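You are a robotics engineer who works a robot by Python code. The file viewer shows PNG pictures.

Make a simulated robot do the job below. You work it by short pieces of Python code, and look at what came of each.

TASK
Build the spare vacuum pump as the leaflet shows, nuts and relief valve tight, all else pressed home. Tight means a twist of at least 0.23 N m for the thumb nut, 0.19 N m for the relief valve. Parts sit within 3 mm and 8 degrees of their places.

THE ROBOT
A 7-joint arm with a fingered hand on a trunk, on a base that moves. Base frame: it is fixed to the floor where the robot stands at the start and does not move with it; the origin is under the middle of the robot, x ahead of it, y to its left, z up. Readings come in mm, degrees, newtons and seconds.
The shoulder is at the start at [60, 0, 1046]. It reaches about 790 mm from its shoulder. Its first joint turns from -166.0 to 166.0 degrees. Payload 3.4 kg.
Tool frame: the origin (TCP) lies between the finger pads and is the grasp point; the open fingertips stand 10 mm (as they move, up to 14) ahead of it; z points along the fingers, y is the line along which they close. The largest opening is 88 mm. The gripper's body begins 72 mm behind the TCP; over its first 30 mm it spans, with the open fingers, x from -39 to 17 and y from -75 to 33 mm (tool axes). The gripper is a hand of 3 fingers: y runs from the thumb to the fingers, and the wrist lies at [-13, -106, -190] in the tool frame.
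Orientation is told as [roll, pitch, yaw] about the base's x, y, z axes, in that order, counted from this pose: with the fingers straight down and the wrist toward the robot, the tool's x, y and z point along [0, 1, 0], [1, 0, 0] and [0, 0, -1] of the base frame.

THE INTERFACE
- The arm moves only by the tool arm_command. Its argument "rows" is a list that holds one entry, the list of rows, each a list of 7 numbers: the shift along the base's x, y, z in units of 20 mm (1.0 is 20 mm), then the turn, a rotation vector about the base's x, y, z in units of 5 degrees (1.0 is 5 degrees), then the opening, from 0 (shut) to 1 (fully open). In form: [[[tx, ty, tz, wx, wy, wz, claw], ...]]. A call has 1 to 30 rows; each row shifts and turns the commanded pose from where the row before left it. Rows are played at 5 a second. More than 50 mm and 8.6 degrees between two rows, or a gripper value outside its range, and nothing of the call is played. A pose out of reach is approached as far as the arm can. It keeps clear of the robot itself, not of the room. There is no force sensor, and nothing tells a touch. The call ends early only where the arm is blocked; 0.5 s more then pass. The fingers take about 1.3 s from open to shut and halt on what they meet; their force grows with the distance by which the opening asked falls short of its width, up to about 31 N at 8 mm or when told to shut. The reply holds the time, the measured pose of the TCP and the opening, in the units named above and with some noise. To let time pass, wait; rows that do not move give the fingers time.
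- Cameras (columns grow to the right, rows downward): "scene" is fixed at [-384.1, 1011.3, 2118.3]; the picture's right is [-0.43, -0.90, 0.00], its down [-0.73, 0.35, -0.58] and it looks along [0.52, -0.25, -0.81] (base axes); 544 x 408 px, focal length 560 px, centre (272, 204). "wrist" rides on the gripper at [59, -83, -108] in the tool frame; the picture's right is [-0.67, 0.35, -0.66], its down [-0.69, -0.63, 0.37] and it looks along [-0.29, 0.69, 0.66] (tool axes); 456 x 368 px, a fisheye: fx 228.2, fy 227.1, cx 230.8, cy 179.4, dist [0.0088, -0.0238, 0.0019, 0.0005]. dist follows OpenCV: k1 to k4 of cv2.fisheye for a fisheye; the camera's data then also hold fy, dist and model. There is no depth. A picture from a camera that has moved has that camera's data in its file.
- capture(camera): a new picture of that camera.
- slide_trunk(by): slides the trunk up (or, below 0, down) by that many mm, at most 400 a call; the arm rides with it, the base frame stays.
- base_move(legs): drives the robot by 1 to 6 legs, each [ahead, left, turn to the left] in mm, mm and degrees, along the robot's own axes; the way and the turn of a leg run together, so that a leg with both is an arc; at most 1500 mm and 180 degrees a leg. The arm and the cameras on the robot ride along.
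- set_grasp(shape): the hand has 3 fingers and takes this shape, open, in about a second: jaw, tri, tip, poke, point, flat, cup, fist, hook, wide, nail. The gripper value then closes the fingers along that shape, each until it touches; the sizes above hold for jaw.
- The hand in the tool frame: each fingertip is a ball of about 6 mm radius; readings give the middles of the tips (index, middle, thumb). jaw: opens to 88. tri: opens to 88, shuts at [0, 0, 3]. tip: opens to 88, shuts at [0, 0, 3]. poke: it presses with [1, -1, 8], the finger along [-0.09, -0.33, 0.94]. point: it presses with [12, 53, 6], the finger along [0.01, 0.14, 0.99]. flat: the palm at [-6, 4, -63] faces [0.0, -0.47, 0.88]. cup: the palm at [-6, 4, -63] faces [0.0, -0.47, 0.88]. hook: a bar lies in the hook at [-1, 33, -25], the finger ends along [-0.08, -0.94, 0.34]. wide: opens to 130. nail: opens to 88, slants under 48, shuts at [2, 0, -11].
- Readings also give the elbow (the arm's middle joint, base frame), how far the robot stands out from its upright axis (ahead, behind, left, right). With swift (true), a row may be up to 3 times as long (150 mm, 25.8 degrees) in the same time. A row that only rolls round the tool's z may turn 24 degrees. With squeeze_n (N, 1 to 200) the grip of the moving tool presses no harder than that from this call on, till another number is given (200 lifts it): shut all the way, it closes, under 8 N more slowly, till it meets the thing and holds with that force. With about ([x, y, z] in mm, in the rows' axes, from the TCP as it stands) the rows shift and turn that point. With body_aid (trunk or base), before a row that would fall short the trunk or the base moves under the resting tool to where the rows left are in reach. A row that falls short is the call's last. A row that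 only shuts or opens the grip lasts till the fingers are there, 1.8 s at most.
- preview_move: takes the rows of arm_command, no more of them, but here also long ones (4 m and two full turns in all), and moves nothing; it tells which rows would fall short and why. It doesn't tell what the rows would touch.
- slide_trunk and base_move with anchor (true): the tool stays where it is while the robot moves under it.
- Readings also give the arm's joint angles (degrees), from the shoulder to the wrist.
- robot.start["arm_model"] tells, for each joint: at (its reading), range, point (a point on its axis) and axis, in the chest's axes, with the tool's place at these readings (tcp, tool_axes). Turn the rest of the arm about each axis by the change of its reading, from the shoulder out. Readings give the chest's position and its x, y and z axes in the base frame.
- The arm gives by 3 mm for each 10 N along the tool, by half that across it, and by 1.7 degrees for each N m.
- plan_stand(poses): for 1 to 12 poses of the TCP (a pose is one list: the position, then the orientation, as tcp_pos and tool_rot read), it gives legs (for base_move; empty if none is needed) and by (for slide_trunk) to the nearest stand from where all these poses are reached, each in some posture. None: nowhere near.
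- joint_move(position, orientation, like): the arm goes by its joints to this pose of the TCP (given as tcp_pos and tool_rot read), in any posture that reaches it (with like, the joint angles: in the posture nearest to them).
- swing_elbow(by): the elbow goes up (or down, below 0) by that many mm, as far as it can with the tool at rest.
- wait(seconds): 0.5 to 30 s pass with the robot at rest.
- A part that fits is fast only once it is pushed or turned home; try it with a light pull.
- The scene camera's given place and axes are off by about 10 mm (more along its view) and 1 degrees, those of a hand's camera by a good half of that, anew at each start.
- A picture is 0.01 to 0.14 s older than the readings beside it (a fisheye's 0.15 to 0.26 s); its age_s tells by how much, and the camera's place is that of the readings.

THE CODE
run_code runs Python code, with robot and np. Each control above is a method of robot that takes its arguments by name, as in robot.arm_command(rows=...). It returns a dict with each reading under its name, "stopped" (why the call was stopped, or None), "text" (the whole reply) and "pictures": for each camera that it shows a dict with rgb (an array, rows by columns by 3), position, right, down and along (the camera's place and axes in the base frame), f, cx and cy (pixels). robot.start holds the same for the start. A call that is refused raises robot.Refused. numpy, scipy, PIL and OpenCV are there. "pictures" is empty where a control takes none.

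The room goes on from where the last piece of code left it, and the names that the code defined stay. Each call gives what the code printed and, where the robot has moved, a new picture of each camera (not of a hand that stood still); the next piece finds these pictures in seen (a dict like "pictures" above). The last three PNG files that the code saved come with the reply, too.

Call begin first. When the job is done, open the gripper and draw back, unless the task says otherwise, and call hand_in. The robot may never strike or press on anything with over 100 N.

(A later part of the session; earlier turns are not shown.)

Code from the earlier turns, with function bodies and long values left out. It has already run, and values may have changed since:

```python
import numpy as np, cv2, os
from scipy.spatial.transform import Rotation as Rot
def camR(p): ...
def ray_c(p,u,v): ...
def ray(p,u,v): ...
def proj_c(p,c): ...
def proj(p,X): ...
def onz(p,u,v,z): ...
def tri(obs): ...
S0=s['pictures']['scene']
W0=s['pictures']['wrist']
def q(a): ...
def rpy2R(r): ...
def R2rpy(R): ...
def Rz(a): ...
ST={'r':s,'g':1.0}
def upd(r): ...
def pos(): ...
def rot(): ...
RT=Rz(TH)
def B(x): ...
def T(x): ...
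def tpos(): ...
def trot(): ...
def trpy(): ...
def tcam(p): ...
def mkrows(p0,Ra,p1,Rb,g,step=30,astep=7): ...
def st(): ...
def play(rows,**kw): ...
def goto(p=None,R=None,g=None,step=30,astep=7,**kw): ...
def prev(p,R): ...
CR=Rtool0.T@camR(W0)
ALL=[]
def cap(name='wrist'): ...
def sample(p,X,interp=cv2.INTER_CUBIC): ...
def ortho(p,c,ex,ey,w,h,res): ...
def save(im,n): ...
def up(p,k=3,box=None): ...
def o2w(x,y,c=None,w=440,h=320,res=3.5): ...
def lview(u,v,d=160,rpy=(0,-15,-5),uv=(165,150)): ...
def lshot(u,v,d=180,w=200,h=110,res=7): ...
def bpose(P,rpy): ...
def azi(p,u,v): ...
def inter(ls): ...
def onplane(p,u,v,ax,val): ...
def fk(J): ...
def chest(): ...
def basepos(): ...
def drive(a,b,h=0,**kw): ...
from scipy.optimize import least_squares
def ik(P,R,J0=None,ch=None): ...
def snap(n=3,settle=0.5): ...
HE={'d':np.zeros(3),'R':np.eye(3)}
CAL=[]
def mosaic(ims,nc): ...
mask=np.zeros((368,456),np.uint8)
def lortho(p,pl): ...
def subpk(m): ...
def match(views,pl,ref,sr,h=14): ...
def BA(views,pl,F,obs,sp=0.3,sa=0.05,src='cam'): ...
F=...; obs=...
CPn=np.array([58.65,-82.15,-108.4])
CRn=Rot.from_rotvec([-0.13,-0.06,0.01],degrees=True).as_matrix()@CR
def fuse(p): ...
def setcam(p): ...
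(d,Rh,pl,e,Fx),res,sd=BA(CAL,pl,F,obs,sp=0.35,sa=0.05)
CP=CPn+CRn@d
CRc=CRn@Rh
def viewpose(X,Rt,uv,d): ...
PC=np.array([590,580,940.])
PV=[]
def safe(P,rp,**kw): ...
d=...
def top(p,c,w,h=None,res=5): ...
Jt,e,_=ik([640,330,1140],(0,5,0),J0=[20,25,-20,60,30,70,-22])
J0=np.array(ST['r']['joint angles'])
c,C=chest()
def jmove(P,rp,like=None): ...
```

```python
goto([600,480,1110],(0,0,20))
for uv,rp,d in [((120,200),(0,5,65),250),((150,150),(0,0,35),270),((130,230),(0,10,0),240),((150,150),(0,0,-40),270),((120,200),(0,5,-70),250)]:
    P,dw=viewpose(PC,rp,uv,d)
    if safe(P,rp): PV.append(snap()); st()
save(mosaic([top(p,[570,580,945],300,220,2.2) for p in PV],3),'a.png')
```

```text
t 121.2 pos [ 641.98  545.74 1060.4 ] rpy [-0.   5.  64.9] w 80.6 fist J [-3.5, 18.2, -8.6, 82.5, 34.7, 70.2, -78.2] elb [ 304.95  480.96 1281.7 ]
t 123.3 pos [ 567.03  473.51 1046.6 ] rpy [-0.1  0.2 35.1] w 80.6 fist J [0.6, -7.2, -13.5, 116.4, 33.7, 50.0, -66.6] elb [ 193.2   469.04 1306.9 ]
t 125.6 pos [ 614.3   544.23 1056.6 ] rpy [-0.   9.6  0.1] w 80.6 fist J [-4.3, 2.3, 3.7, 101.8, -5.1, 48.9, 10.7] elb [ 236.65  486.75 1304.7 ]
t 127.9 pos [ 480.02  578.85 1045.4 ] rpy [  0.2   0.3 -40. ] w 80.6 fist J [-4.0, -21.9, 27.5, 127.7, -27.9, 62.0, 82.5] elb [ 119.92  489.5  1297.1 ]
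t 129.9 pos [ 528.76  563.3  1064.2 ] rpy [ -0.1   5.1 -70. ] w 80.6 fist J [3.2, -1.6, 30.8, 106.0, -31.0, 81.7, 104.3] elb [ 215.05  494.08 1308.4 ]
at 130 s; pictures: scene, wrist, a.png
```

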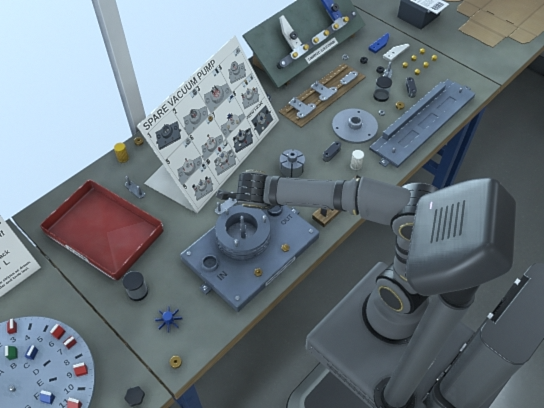

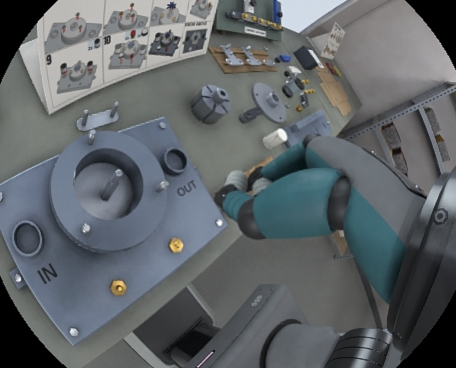

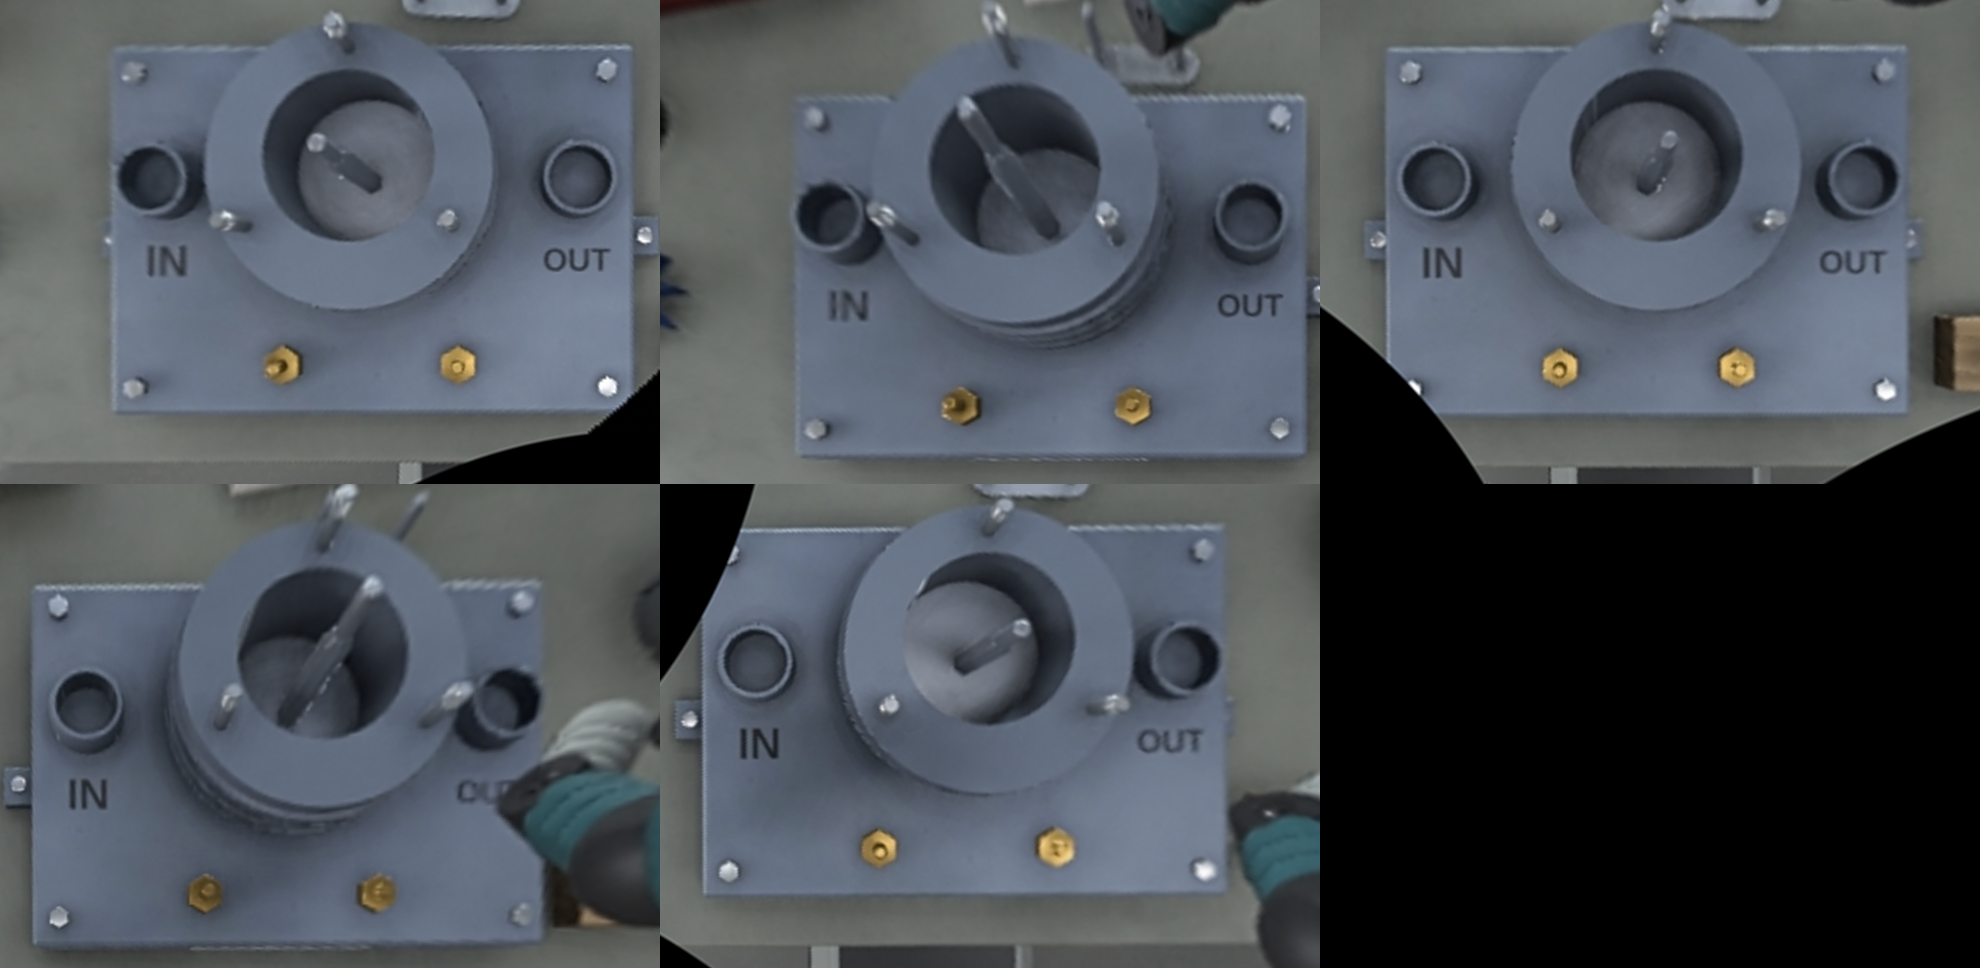

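```python
def mtri(views,pts,c,w,h,res,nc):
    W,H=int(w*res),int(h*res); ob=[]
    for x,y in pts:
        i=int(y//H)*nc+int(x//W); X=np.array([c[0]-((y%H+.5)/res-h/2),c[1]-((x%W+.5)/res-w/2),c[2]])
        ob.append((views[i],*proj(views[i],X)))
    return tri(ob)
A=(PV,[570,580,945],300,220,2.2,3)
def M(pts): return mtri(A[0],pts,*A[1:])
for n,pts in dict(tip=[(315,143),(964,103),(1670,139),(373,584),(1022,627)],shaftbase=[(375,185),(1052,232),(1647,185),(287,720),(963,665)],
 step=[(335,153),(995,150),(1662,155),(344,630),(1000,640)],
 studL=[(216,220),(874,209),(1548,218),(233,690),(888,706)],studR=[(449,217),(1104,209),(1778,217),(465,688),(1121,704)],studB=[(331,18),(990,8),(1663,14),(1003,505)],
 house=[(349,165),(1015,180),(1657,165),(323,663),(989,649)],bore=[(348,155),(1015,169),(1657,155),(323,653),(989,638)],
 sockIN=[(152,177),(828,213),(1436,177),(87,704),(757,660)],sockOUT=[(579,175),(1249,213),(1864,176),(507,703),(1185,657)],
 nipL=[(270,366),(948,403),(1560,370),(208,888),(880,851)],hexL=[(283,365),(962,406),(1560,367),(205,893),(879,847)],nipR=[(457,367),(1130,404),(1742,370),(385,888),(1061,850)],hexR=[(458,364),(1133,405),(1736,367),(377,892),(1055,847)],
 cornBR=[(632,46),(1305,97),(1907,47),(541,582),(1224,526)],cornFL=[(113,411),(798,456),(33,942),(704,893)],IN=[(167,261),(849,305),(1442,262),(88,795),(759,744)],ear=[(645,235),(1317,295),(1911,238)],earL=[(1378,240),(18,784),(689,719)]).items(): print(n,*M(pts))
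```

```text
tip [608.31 575.85 974.42] [1.06 1.04 0.9  1.26 0.44]
shaftbase [607.77 575.01 880.96] [1.07 0.28 0.58 0.62 0.56]
step [608.66 575.78 949.61] [0.51 0.49 1.   1.03 1.14]
studL [579.16 626.15 954.45] [0.41 0.68 0.94 0.94 1.44]
studR [579.85 525.37 954.51] [0.63 0.55 0.36 1.18 0.86]
studB [667.43 575.91 953.62] [0.61 0.4  1.49 1.3 ]
house [608.14 575.44 929.67] [0.2  0.36 0.72 0.91 0.49]
bore [613.1  575.53 929.93] [0.56 0.4  0.74 0.75 0.18]
sockIN [608.33 692.4  898.42] [0.24 0.94 1.18 0.91 0.82]
sockOUT [609.21 458.75 898.22] [0.18 0.42 0.89 0.87 0.05]
nipL [504.32 625.46 900.74] [1.59 0.92 1.68 0.82 0.53]
hexL [503.75 624.89 887.99] [0.44 0.46 0.24 0.7  0.34]
nipR [504.06 525.61 897.26] [0.16 0.61 1.32 1.66 0.62]
hexR [504.14 525.67 888.91] [0.17 0.35 0.41 0.82 0.54]
cornBR [687.53 425.42 882.52] [0.69 0.68 0.48 1.42 0.12]
cornFL [475.69 725.69 881.74] [0.54 0.84 0.8  0.26]
IN [562.72 692.97 884.43] [0.38 0.82 0.85 0.32 1.06]
ear [578.26 413.19 865.26] [0.55 1.7  1.3 ]
earL [577.58 738.66 863.55] [0.6  0.15 0.71]
at 130 s; pictures: none, as the robot has not moved
```

```python
from scipy.ndimage import map_coordinates, gaussian_filter
def circ(a,b,z,r,n=48,t0=0,t1=360):
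    t=np.radians(t0+(t1-t0)*(np.arange(n)+.5)/n); u=np.c_[np.cos(t),np.sin(t),0*t]
    return np.array([a,b,z])+r*u, np.c_[-np.sin(t),np.cos(t),0*t]
def seg(P,Q,n=12):
    P=np.asarray(P,float);Q=np.asarray(Q,float); t=(np.arange(n)+.5)/n
    return P+t[:,None]*(Q-P), np.tile((Q-P)/np.linalg.norm(Q-P),(n,1))
def cat(L): return np.concatenate([x[0] for x in L]),np.concatenate([x[1] for x in L])
def findedges(p,X,Tn,sr=2.5,thr=3,msk=None):
    if 'fl' not in p: p['fl']=p['rgb'].astype(np.float32)
    uv=proj(p,X); t=proj(p,X+0.05*Tn)-uv; t/=np.linalg.norm(t,axis=1)[:,None]+1e-12; n=np.c_[-t[:,1],t[:,0]]
    ss=np.arange(-sr-0.75,sr+0.76,0.25); prof=0
    for o in(-1,0,1):
        Q=uv[:,None]+ss[None,:,None]*n[:,None]+o*t[:,None]*0.8
        prof=prof+np.stack([map_coordinates(p['fl'][...,k],[Q[...,1],Q[...,0]],order=1,mode='nearest') for k in range(3)],-1)/3
    g=np.sqrt(((prof[:,4:]-prof[:,:-4])**2).mean(-1)); g=gaussian_filter(g,(0,1)); sg=ss[2:-2]
    k=np.argmax(g*np.exp(-0.5*(sg/(1.3*sr))**2),1); ok=(k>0)&(k<len(sg)-1); k=np.clip(k,1,len(sg)-2); i=np.arange(len(k))
    for _ in range(2):
        k=np.clip(k+(g[i,k+1]>g[i,k]).astype(int)-(g[i,k-1]>g[i,k]).astype(int),1,len(sg)-2)
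    den=g[i,k-1]-2*g[i,k]+g[i,k+1]; off=sg[k]+0.25*np.clip((g[i,k-1]-g[i,k+1])/(2*den-1e-9),-1,1)
    ok&=(g[i,k]>thr)&(uv[:,0]>3)&(uv[:,0]<452)&(uv[:,1]>3)&(uv[:,1]<364)&(np.hypot(uv[:,0]-231,uv[:,1]-180)<245)
    if msk is not None: ok&=msk[np.clip(uv[:,1].astype(int),0,367),np.clip(uv[:,0].astype(int),0,455)]>0
    return uv+off[:,None]*n,n,ok,g[i,k]
def efit(views,model,x0,srs=(4,2.5,1.5,1.5),prior=None,msk=None,verbose=True,thr=3):
    x=np.array(x0,float); x00=x.copy()
    for sr in srs:
        E=[findedges(p,*model(x,p),sr,thr,msk) for p in views]
        def f(x):
            r=[(((proj(p,model(x,p)[0])-e[0])*e[1]).sum(1)*np.sqrt(np.minimum(e[3],20)/20))[e[2]] for p,e in zip(views,E)]
            if prior is not None: r.append(0.3*(x-x00)/np.array(prior))
            return np.concatenate(r)
        r=least_squares(f,x,loss='cauchy',f_scale=max(0.3,sr/5),diff_step=None,x_scale=1.0); x=r.x
    if verbose: print('  fit',x,'n',len(r.fun),'med',round(float(np.median(np.abs(r.fun))),2))
    return x
def draw(p,X,k=4,box=None,col=(255,0,0),im=None):
    uv=proj(p,X)
    if box is None:
        m=uv.mean(0); h=int(max(np.ptp(uv,axis=0))/2+15); box=[int(max(0,m[0]-h)),int(max(0,m[1]-h)),int(min(456,m[0]+h)),int(min(368,m[1]+h))]
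    if im is None: im=up(p,k,box).copy()
    for u,v in uv: cv2.circle(im,(int(round(((u-box[0]+.5)*k-.5)*8)),int(round(((v-box[1]+.5)*k-.5)*8))),8,col,-1,cv2.LINE_AA,3)
    return im
cm=lambda x,p: circ(*x)
house=efit(PV,cm,[608.1,575.4,929.7,70],msk=mask); bore=efit(PV,cm,[613.1,575.5,929.9,41.3],msk=mask)
sI=efit(PV,cm,[608.3,692.4,898.4,18.5],srs=(1.5,1,1),msk=mask); sO=efit(PV,cm,[609,458.7,898.2,18.5],srs=(1.5,1,1),msk=mask)
def rect(x,p):
    a,b,z,h,w,t=x; R=Rz(t); c=[np.array([a,b,z])+R@[i*h/2,j*w/2,0] for i,j in[(1,1),(1,-1),(-1,-1),(-1,1)]]
    return cat([seg(c[i],c[(i+1)%4],25) for i in range(4)])
plate=efit(PV,rect,[581.6,575.5,882,212,300,0],msk=mask)
edge=efit([PV[0],PV[2],PV[4],ALL[8]] if 0 else [PV[0],PV[2],PV[4]],lambda x,p:seg([x[0],450,x[2]],[x[1],700,x[2]],30),[425,425,855],srs=(8,4,2),prior=[100,100,0.1],msk=mask)
X=cat([circ(*house),circ(*bore),circ(*sI,20),circ(*sO,20),rect(plate,0),seg([edge[0],450,855],[edge[1],700,855])])[0]
save(np.hstack([draw(p,X,3,[0,0,300,368]) for p in(PV[2],PV[3])]),'a.png')
```

```text
fit [608.05 575.8  929.91  69.73] n 236 med 0.19
  fit [612.98 575.76 929.88  41.65] n 235 med 0.21
  fit [607.2  691.99 898.27  18.52] n 232 med 0.33
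  fit [607.35 459.71 899.27  18.5 ] n 231 med 0.29
  fit [582.19 575.84 882.69 211.43 301.24   0.17] n 429 med 0.21
  fit [436.11 435.31 855.  ] n 78 med 0.19
at 130 s; pictures: a.png
```

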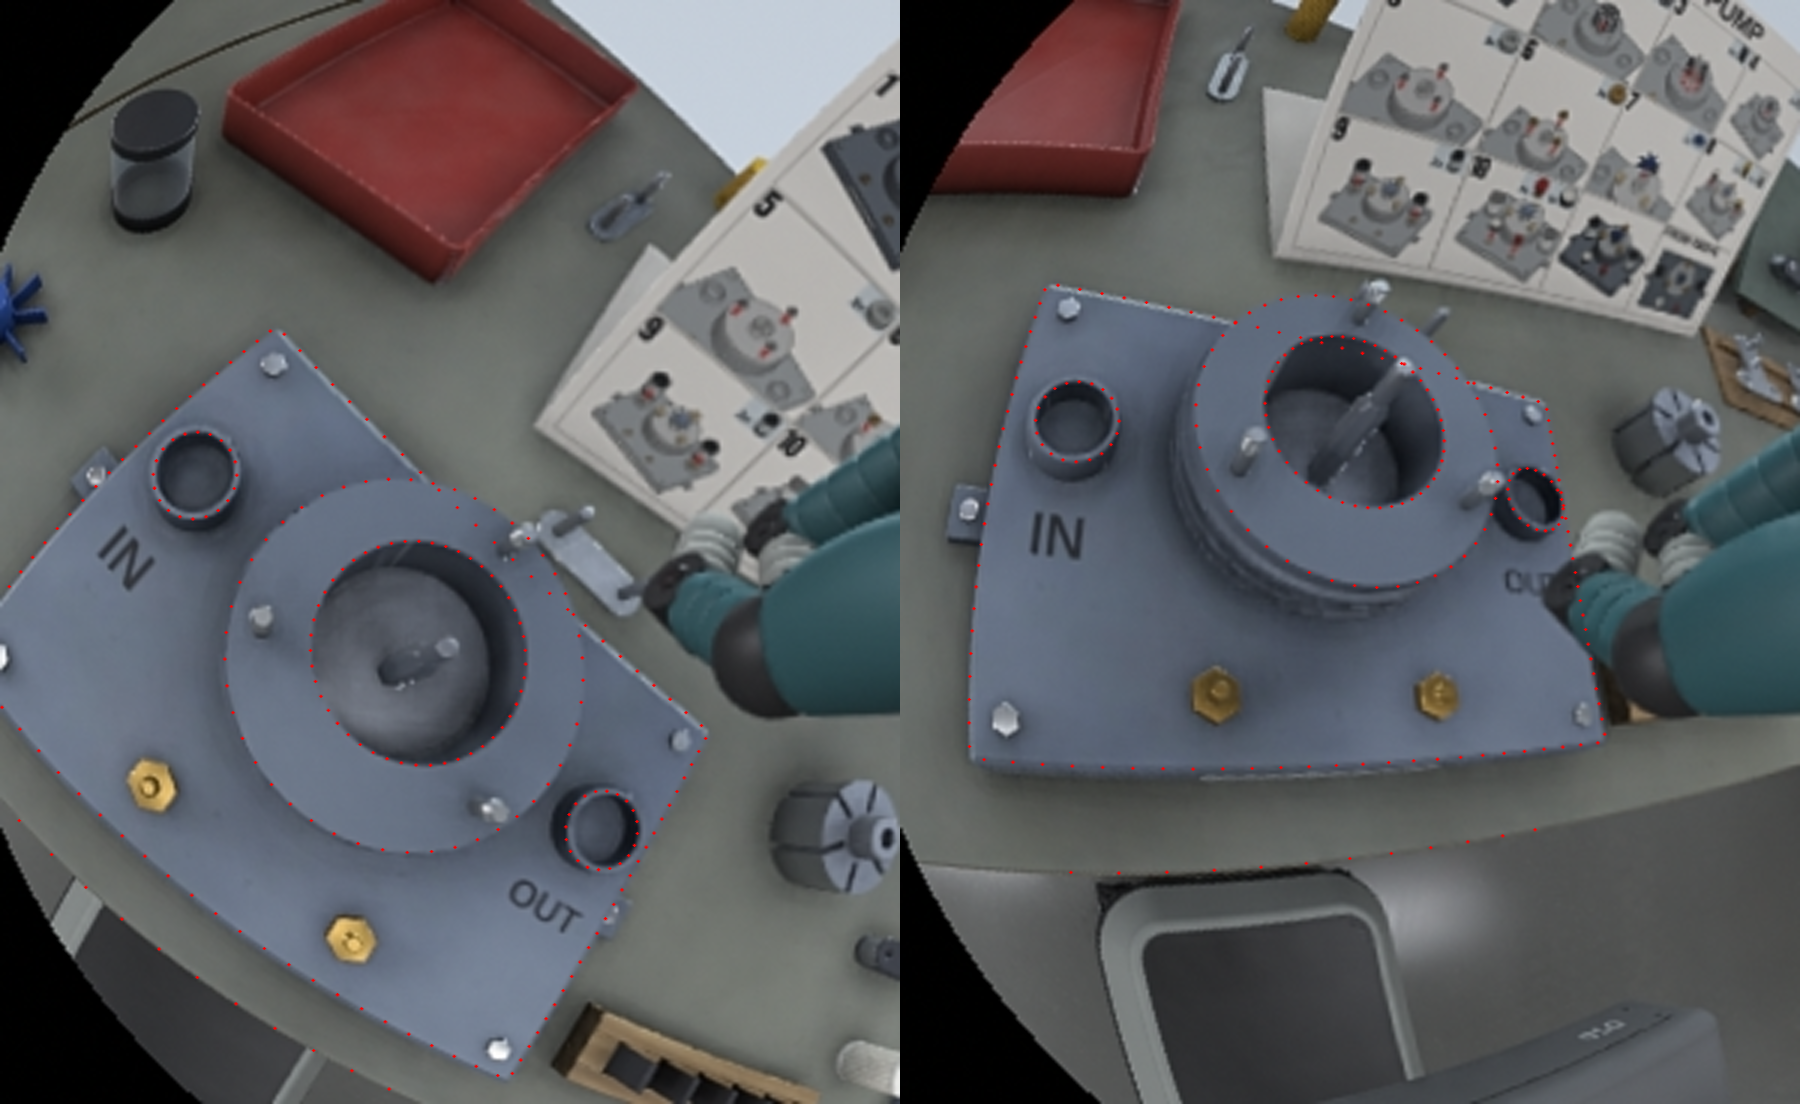

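```python
goto([560,480,1080],(0,0,-20))
RV=[]
for X,uv,rp,d in [([670,315,900],(150,170),(0,0,-40),220),([670,315,900],(130,220),(0,5,0),200),([670,315,900],(150,170),(0,0,45),220),([510,305,890],(130,220),(0,5,45),220),([510,305,890],(150,170),(0,0,0),230),([510,305,890],(150,170),(0,0,-45),230)]:
    P,dw=viewpose(X,rp,uv,d); print(P)
    if P[2]>960 and safe(P,rp): RV.append(snap()); st()
save(mosaic([top(p,[670,315,905],120,120,5) for p in RV],3),'a.png')
save(mosaic([top(p,[510,305,890],200,110,4.5) for p in RV],2),'b.png')
```

```text
[601.53 296.27 975.15]
t 135.0 pos [600.44 295.86 974.7 ] rpy [  0.2   0.1 -40. ] w 80.6 fist J [15.7, 6.2, -6.4, 115.9, -25.2, 24.6, 38.5] elb [ 250.63  459.32 1302.3 ]
[686.58 271.8  977.14]
t 137.2 pos [687.23 271.31 976.8 ] rpy [ 0.1  5.1 -0.1] w 80.6 fist J [39.4, 31.0, 14.6, 80.3, 10.6, 41.7, -34.3] elb [ 321.58  383.25 1253.4 ]
[682.7  245.16 975.15]
t 140.0 pos [683.91 245.86 975.1 ] rpy [-0.2  0.1 45.1] w 80.6 fist J [50.7, 51.8, 29.1, 51.9, 14.2, 72.1, -81.6] elb [ 344.88  318.49 1186.2 ]
[547.01 283.43 986.24]
t 142.1 pos [548.5  286.02 986.2 ] rpy [ 0.2  5.  44.8] w 80.6 fist J [69.8, 19.3, 33.2, 98.5, 24.0, 63.3, -93.4] elb [ 247.79  382.34 1281.8 ]
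[463.99 246.75 973.43]
t 144.5 pos [461.08 244.08 974.3 ] rpy [-0.1 -0.1  0.1] w 80.6 fist J [81.8, -3.5, 24.4, 127.0, 48.2, 44.8, -89.0] elb [ 207.95  465.66 1309.4 ]
[436.28 296.35 973.43]
t 147.0 pos [436.75 296.1  975.8 ] rpy [  0.1   0.3 -45. ] w 80.6 fist J [89.7, -37.9, 43.8, 146.6, 49.9, 32.4, -34.7] elb [ 213.9   622.08 1266.3 ]
at 147 s; pictures: scene, wrist, a.png, b.png
```

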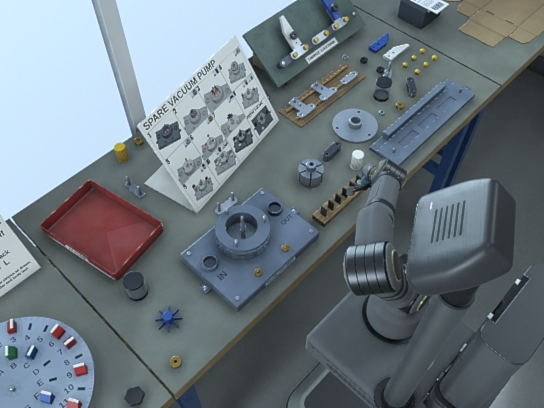

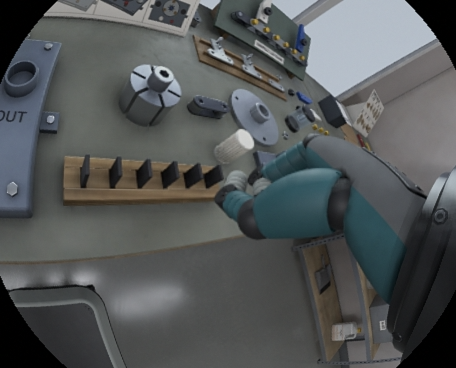

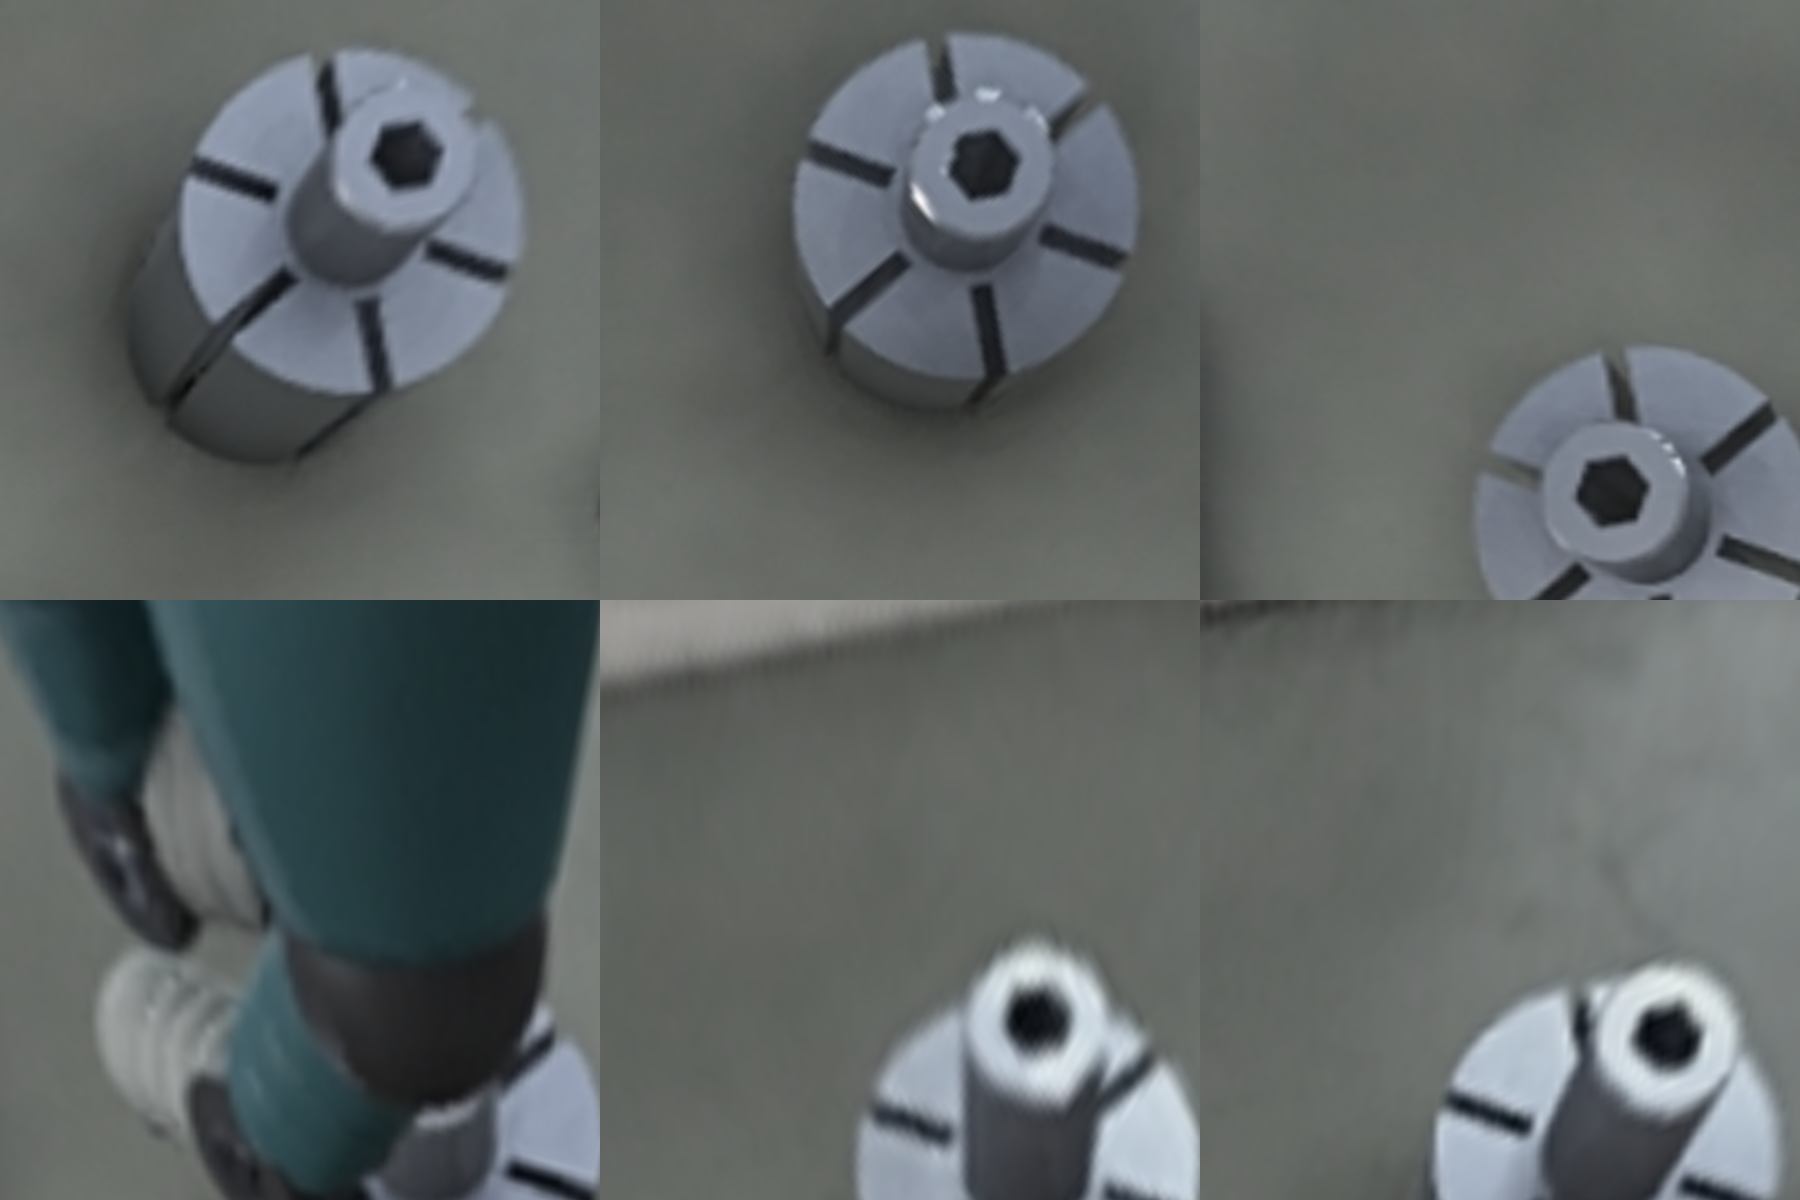

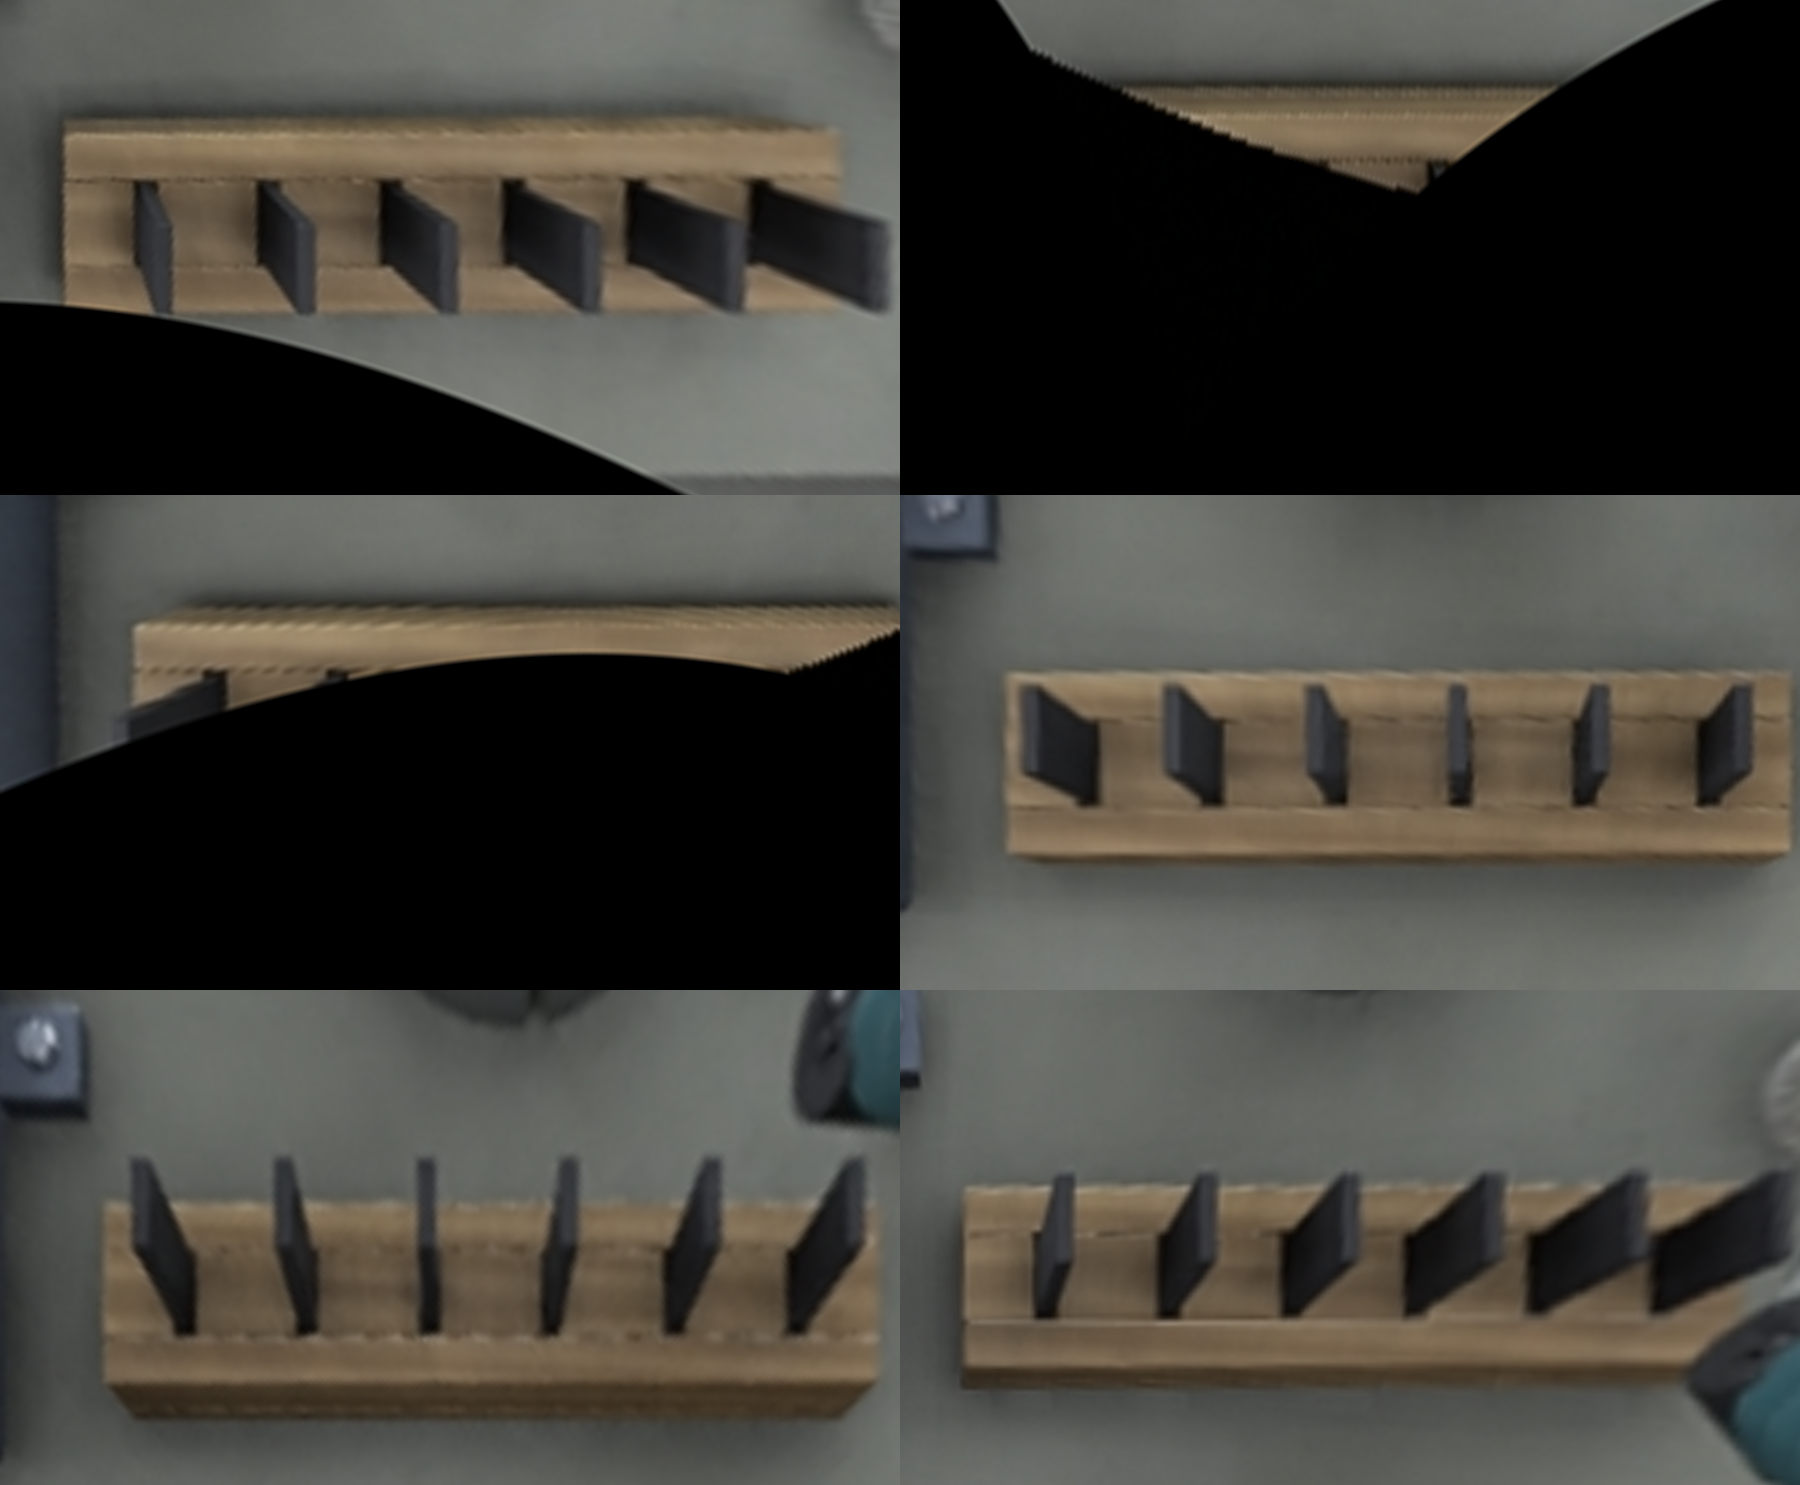

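```python
a=S0['rgb']; b=seen['scene']['rgb']
save(np.vstack([cv2.resize(x[20:260,100:480],None,fx=3.5,fy=3.5,interpolation=cv2.INTER_CUBIC) for x in(a,b)]),'a.png')
A=(RV,[670,315,905],120,120,5,3)
print('before: hub',M([(406,155),(984,165)]),'body',M([(352,220),(967,205)]))
print('after hub',M([(1612,490),(1038,1020),(1668,1036)]))
rb=efit(RV[:2],cm,[687,303,902,35],msk=mask)
ra=efit([RV[2],RV[4],RV[5]],cm,[625,284,902,35],msk=mask,srs=(6,3,2,1.5))
print(ST['r']['text'])
```

```text
before: hub (array([691.99, 299.84, 915.45]), array([0.34, 0.34])) body (array([692.32, 299.7 , 895.33]), array([0.45, 0.45]))
after hub (array([628.75, 288.54, 916.24]), array([0.04, 0.1 , 0.08]))
  fit [692.4  300.03 895.12  36.18] n 90 med 0.23
  fit [628.54 288.63 896.25  35.95] n 138 med 0.11
time: 147.0
tcp_pos: [305.4, 430.3, 975.8]
tool_rot: [0.1, 0.3, -24.5]
grip_width: 80.6
shape: fist
fingertips: [[5.0, -3.6, -48.5], [-8.8, -5.4, -48.0], [16.3, 14.7, -15.8]]
joint angles: [89.7, -37.9, 43.8, 146.6, 49.9, 32.4, -34.7]
elbow: [-17.5, 657.6, 1266.3]
trunk travel left (down, up): [-519.0, 71.0]
robot x, y, heading: [-44.8, 501.1, 20.6]
stands out: [340.0, 275.0, 275.0, 278.0]
chest position: [-46.1, 495.6, 1044.8]
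chest axes: [[0.9342, 0.3568, 0.0006], [-0.3568, 0.9342, -0.0006], [-0.0008, 0.0004, 1.0]]
at 147 s; pictures: a.png
```

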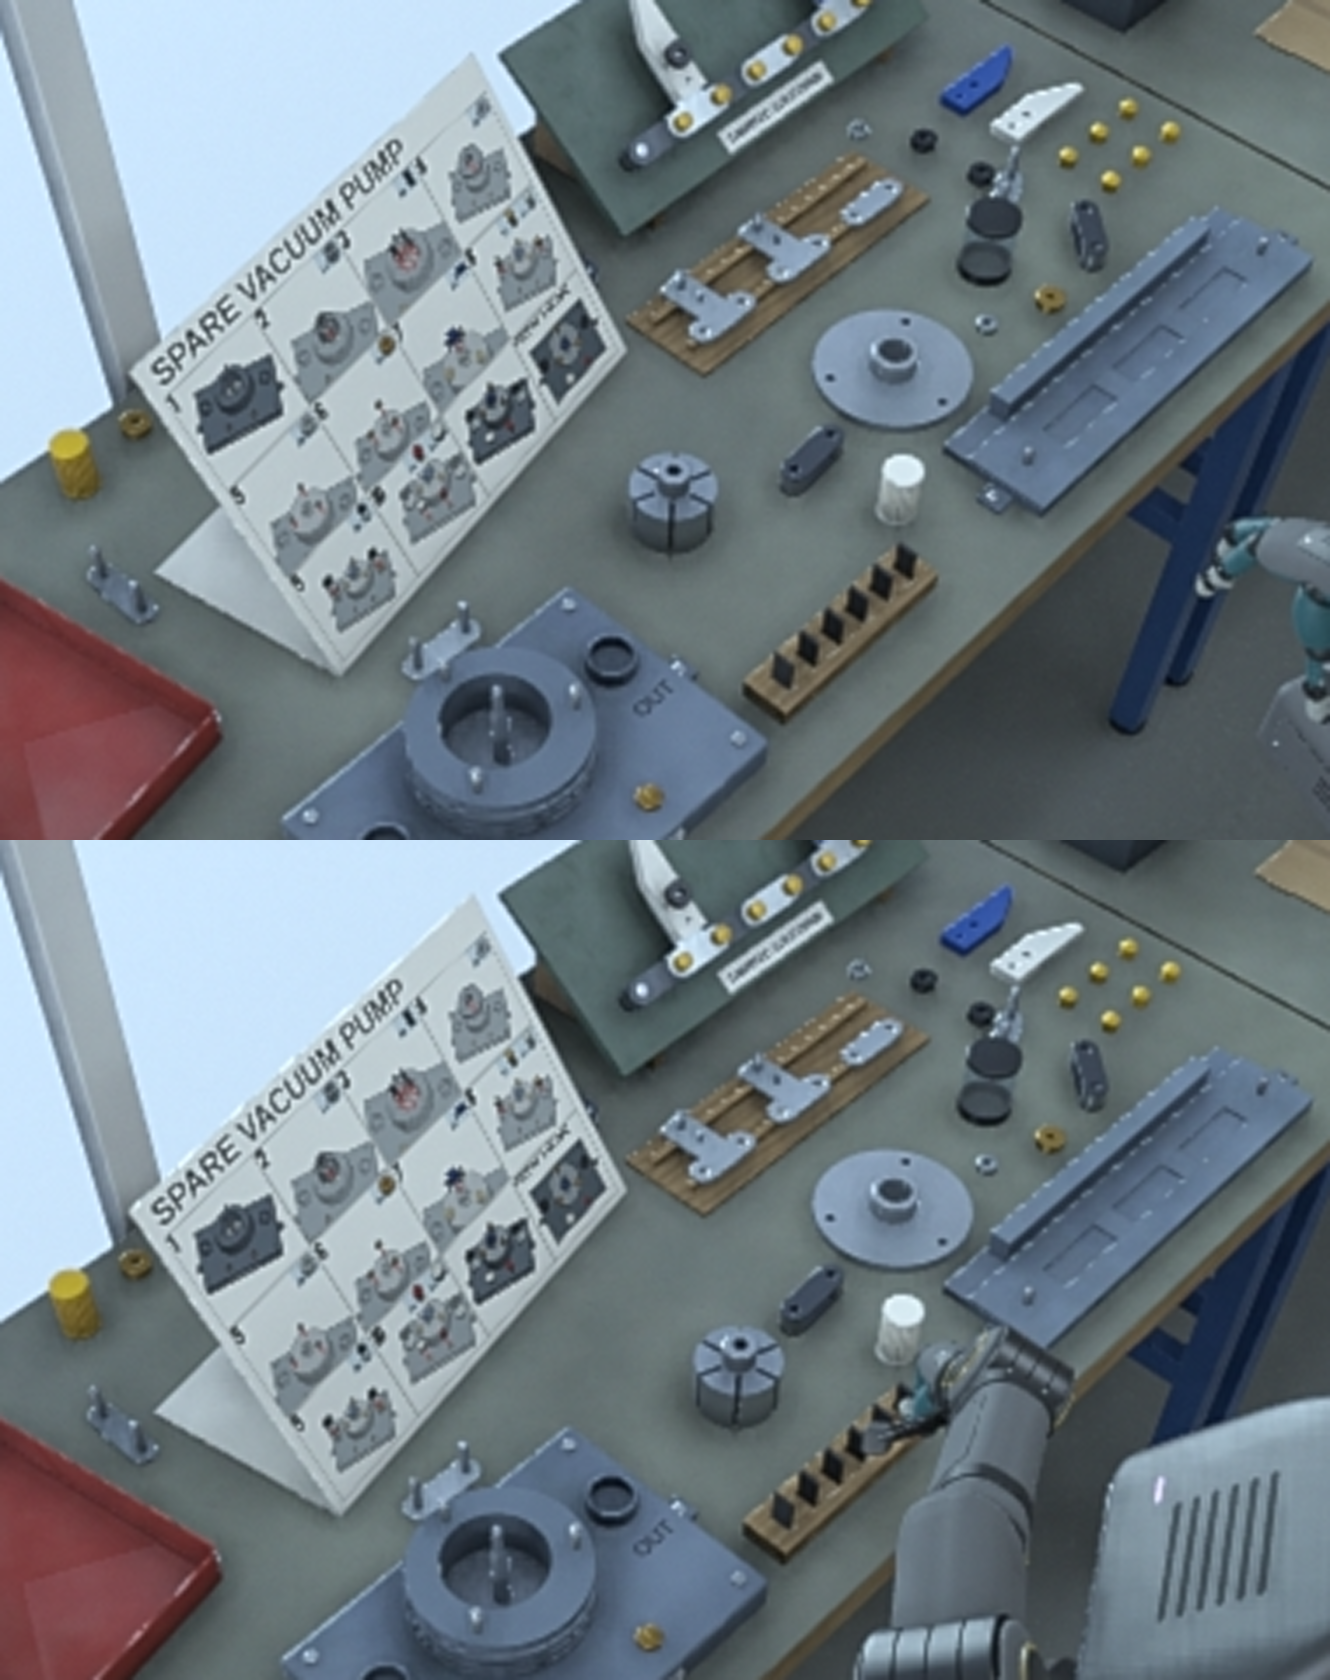

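```python
goto([520,330,1080],(0,0,-20)); drive(110,440); st()
SV=[]
goto([600,500,1080],(0,0,0)); st()
for uv,rp,d in [((125,235),(0,8,0),165),((160,190),(0,0,-40),175),((160,190),(0,0,40),175)]:
    P,dw=viewpose([608,575.8,945],rp,uv,d); P[2]=max(P[2],995); print(P,dw)
    if safe(P,rp): SV.append(snap(5)); st()
save(mosaic([top(p,[608,575.8,945],60,60,10) for p in SV],3),'a.png')
```

```text
base [111.93 437.29   0.6 ] [421.0, 279.0, 269.0, 273.0]
t 149.8 pos [ 495.22  287.15 1077.9 ] rpy [ -0.2  -0.4 -19.9] w 80.6 fist J [85.6, -29.8, 42.4, 122.4, 43.1, 50.0, -40.3] elb [ 182.68  546.   1286.3 ]
t 152.0 pos [ 600.97  501.17 1081.2 ] rpy [ 0.1  0.1 -0.1] w 80.6 fist J [86.6, -31.2, 74.7, 106.0, 44.1, 49.2, -23.1] elb [ 193.01  565.63 1272.5 ]
[647.16 533.35 995.  ] [ 0.17 -0.11 -0.98]
t 153.9 pos [646.19 531.88 993.7 ] rpy [-0.1  7.9  0. ] w 80.6 fist J [112.7, -39.9, 103.1, 95.9, 50.0, 49.3, -20.6] elb [ 263.46  581.88 1239.6 ]
[572.87 549.1  995.  ] [ 0.34 -0.42 -0.84]
t 156.2 pos [573.69 551.84 995.9 ] rpy [  0.    0.1 -39.9] w 80.6 fist J [84.5, -63.0, 79.6, 109.6, 44.4, 56.7, 28.9] elb [ 177.39  666.91 1169.5 ]
[628.2  536.57 995.  ] [ 0.47  0.26 -0.84]
t 159.7 pos [626.95 535.23 993.7 ] rpy [ 0.  0. 40.] w 80.6 fist J [127.2, -22.9, 120.4, 102.8, 60.7, 49.7, -74.7] elb [ 263.05  509.97 1275.7 ]
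at 160 s; pictures: scene, wrist, a.png
```

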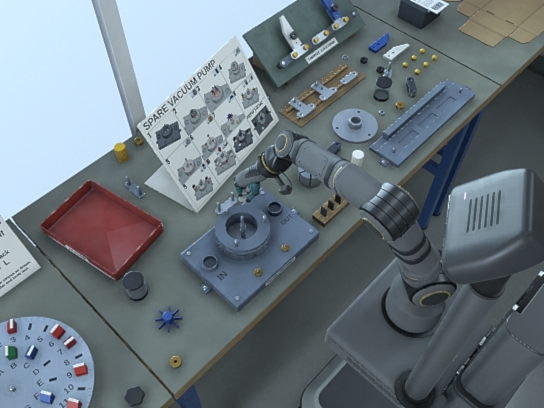

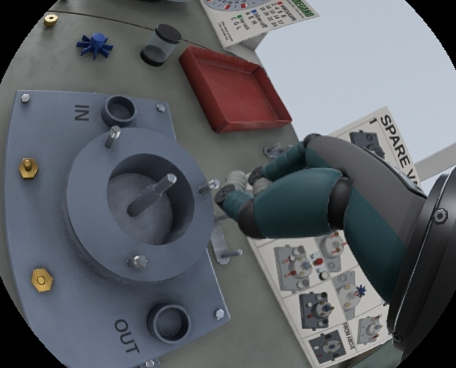

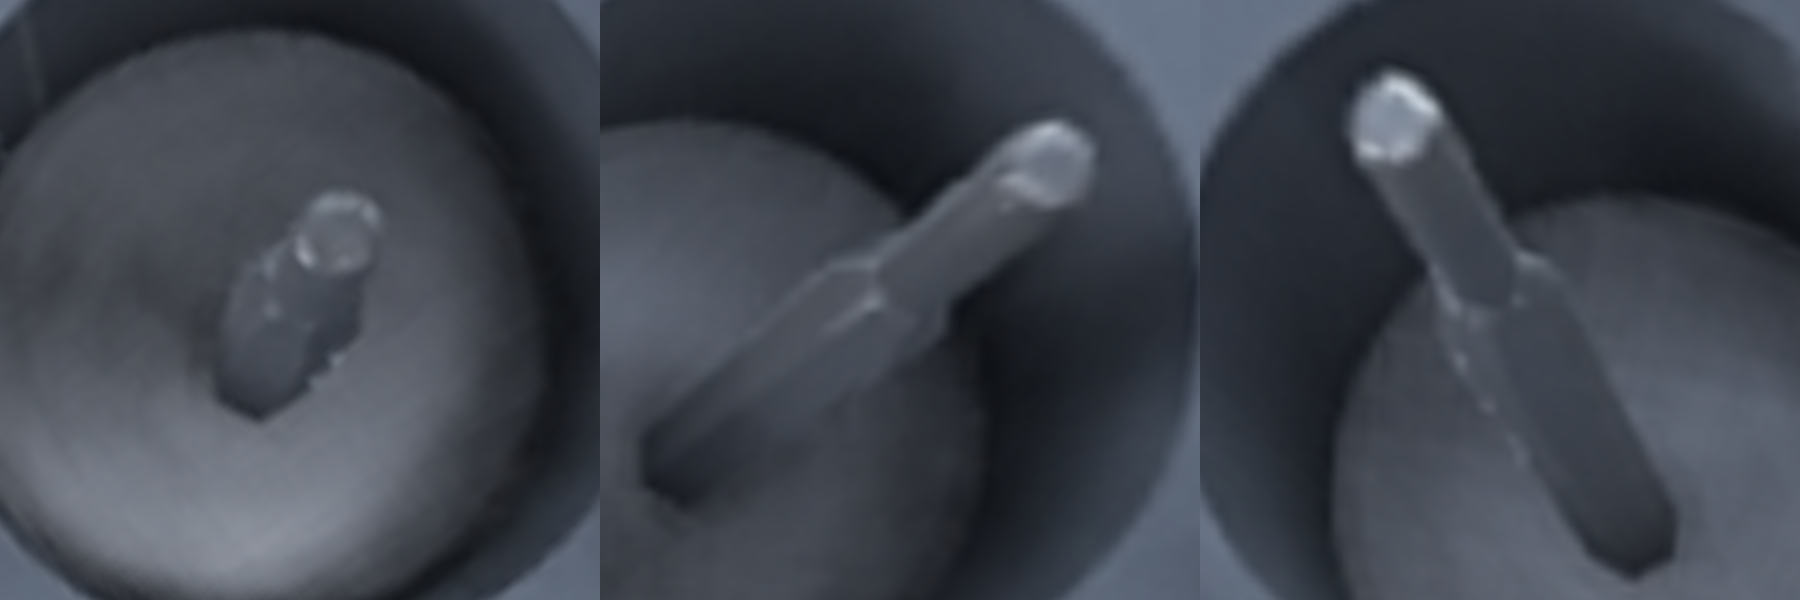

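```python
def poly(a,b,z,r,t,k=6,n=4,sh=0.15):
    c=[np.array([a+r*np.cos(np.radians(t+360*i/k)),b+r*np.sin(np.radians(t+360*i/k)),z]) for i in range(k+1)]
    return cat([seg(c[i]+sh*(c[i+1]-c[i]),c[i+1]-sh*(c[i+1]-c[i]),n) for i in range(k)])
PM={'house':house,'bore':bore,'plate':plate,'usebore':True}
def pumpmodel():
    L=[circ(*PM['house'],72),rect(PM['plate'],0)]
    if PM['usebore']: L.append(circ(*PM['bore'],60))
    return cat(L)
def moved(p,x):
    q_=dict(p); R=Rot.from_rotvec(x[3:6],degrees=True).as_matrix(); q_['position']=p['position']+x[:3]; M_=R@camR(p); q_['right'],q_['down'],q_['along']=M_.T; return q_
def locate(p,msk=None,model=None,prior=(1.5,1.5,1.,.08,.08,.08),srs=(4,2,1.5),verbose=True):
    setcam(p); X,Tn=pumpmodel() if model is None else model; x=np.zeros(6); msk=mask if msk is None else msk
    if 'fl' not in p: p['fl']=p['rgb'].astype(np.float32)
    for sr in srs:
        e=findedges(moved(p,x),X,Tn,sr,3,msk)
        f=lambda x: np.r_[(((proj(moved(p,x),X)-e[0])*e[1]).sum(1)*np.sqrt(np.minimum(e[3],20)/20))[e[2]],0.5*x/np.array(prior)]
        r=least_squares(f,x,loss='cauchy',f_scale=max(0.3,sr/5)); x=r.x
    p.update(moved(p,x)); p['off']=x
    if verbose: print('  loc',x,'n',int(e[2].sum()),'med',round(float(np.median(np.abs(r.fun))),2))
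    return x
for it in range(2):
    for p in PV+SV: locate(p,verbose=it==1)
    PM['house']=efit(PV+SV,cm,PM['house'],srs=(1.5,1.5),msk=mask); PM['bore']=efit(PV+SV,cm,PM['bore'],srs=(1.5,1.5),msk=mask); PM['plate']=efit(PV+SV,rect,PM['plate'],srs=(1.5,1.5),msk=mask)
def slots(a,b,z,t,w,r0=18,r1=34,n=6,which=range(6)):
    L=[]
    for i in which:
        u=Rz(t+60*i)@[1,0,0]; v=Rz(t+60*i)@[0,1,0]
        for s_ in(-1,1): L.append(seg(np.array([a,b,z])+r0*u+s_*w/2*v,np.array([a,b,z])+r1*u+s_*w/2*v,n))
    return cat(L)
rm=lambda x,p: cat([circ(x[0],x[1],x[2],x[3]),slots(x[0],x[1],x[2],x[4],x[5])])
RR=efit([RV[2],RV[4],RV[5]],rm,[*ra,10,4],srs=(2,1.5,1),msk=mask)
hx=efit([RV[2],RV[4],RV[5]],lambda x,p:poly(*x),[628.7,288.6,916,7.3,41],srs=(2,1.5,1),msk=mask)
ims=[]
for p in SV:
    ims.append(draw(p,cat([poly(608,575.8,882.5,6.9,0,sh=0),poly(608,575.8,948,6.9,0,sh=0),circ(608,575.8,974.4,4,12)])[0],8,None))
save(np.hstack([cv2.resize(x,(640,640)) for x in ims]),'a.png')
```

```text
fit [608.07 575.76 929.86  69.75] n 370 med 0.08
  fit [613.02 575.79 929.9   41.7 ] n 374 med 0.1
  fit [582.15 575.85 882.54 211.46 301.19   0.17] n 603 med 0.12
  loc [ 0.09  0.61  0.77 -0.22 -0.01  0.03] n 215 med 0.1
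  loc [-0.05  0.44 -0.06  0.01  0.01 -0.02] n 219 med 0.11
  loc [-0.14  0.38  0.01  0.02  0.02  0.03] n 214 med 0.09
  loc [-0.77 -1.21  0.69  0.18  0.01 -0.  ] n 207 med 0.11
  loc [ 0.33 -0.33 -0.02  0.05 -0.04 -0.14] n 205 med 0.11
  loc [-0.86  0.36  0.5   0.05 -0.13 -0.02] n 179 med 0.09
  loc [-0.6  -1.5   0.8   0.28 -0.11 -0.15] n 174 med 0.13
  loc [ 0.38 -0.39  0.83  0.    0.11  0.08] n 201 med 0.1
  fit [608.09 575.76 929.84  69.76] n 370 med 0.08
  fit [613.04 575.79 929.87  41.71] n 374 med 0.09
  fit [582.13 575.83 882.54 211.44 301.15   0.16] n 602 med 0.12
  fit [628.53 288.66 896.28  35.95  10.34   4.58] n 343 med 0.11
  fit [628.52 288.63 916.3    7.11  40.3 ] n 72 med 0.1
at 160 s; pictures: a.png
```

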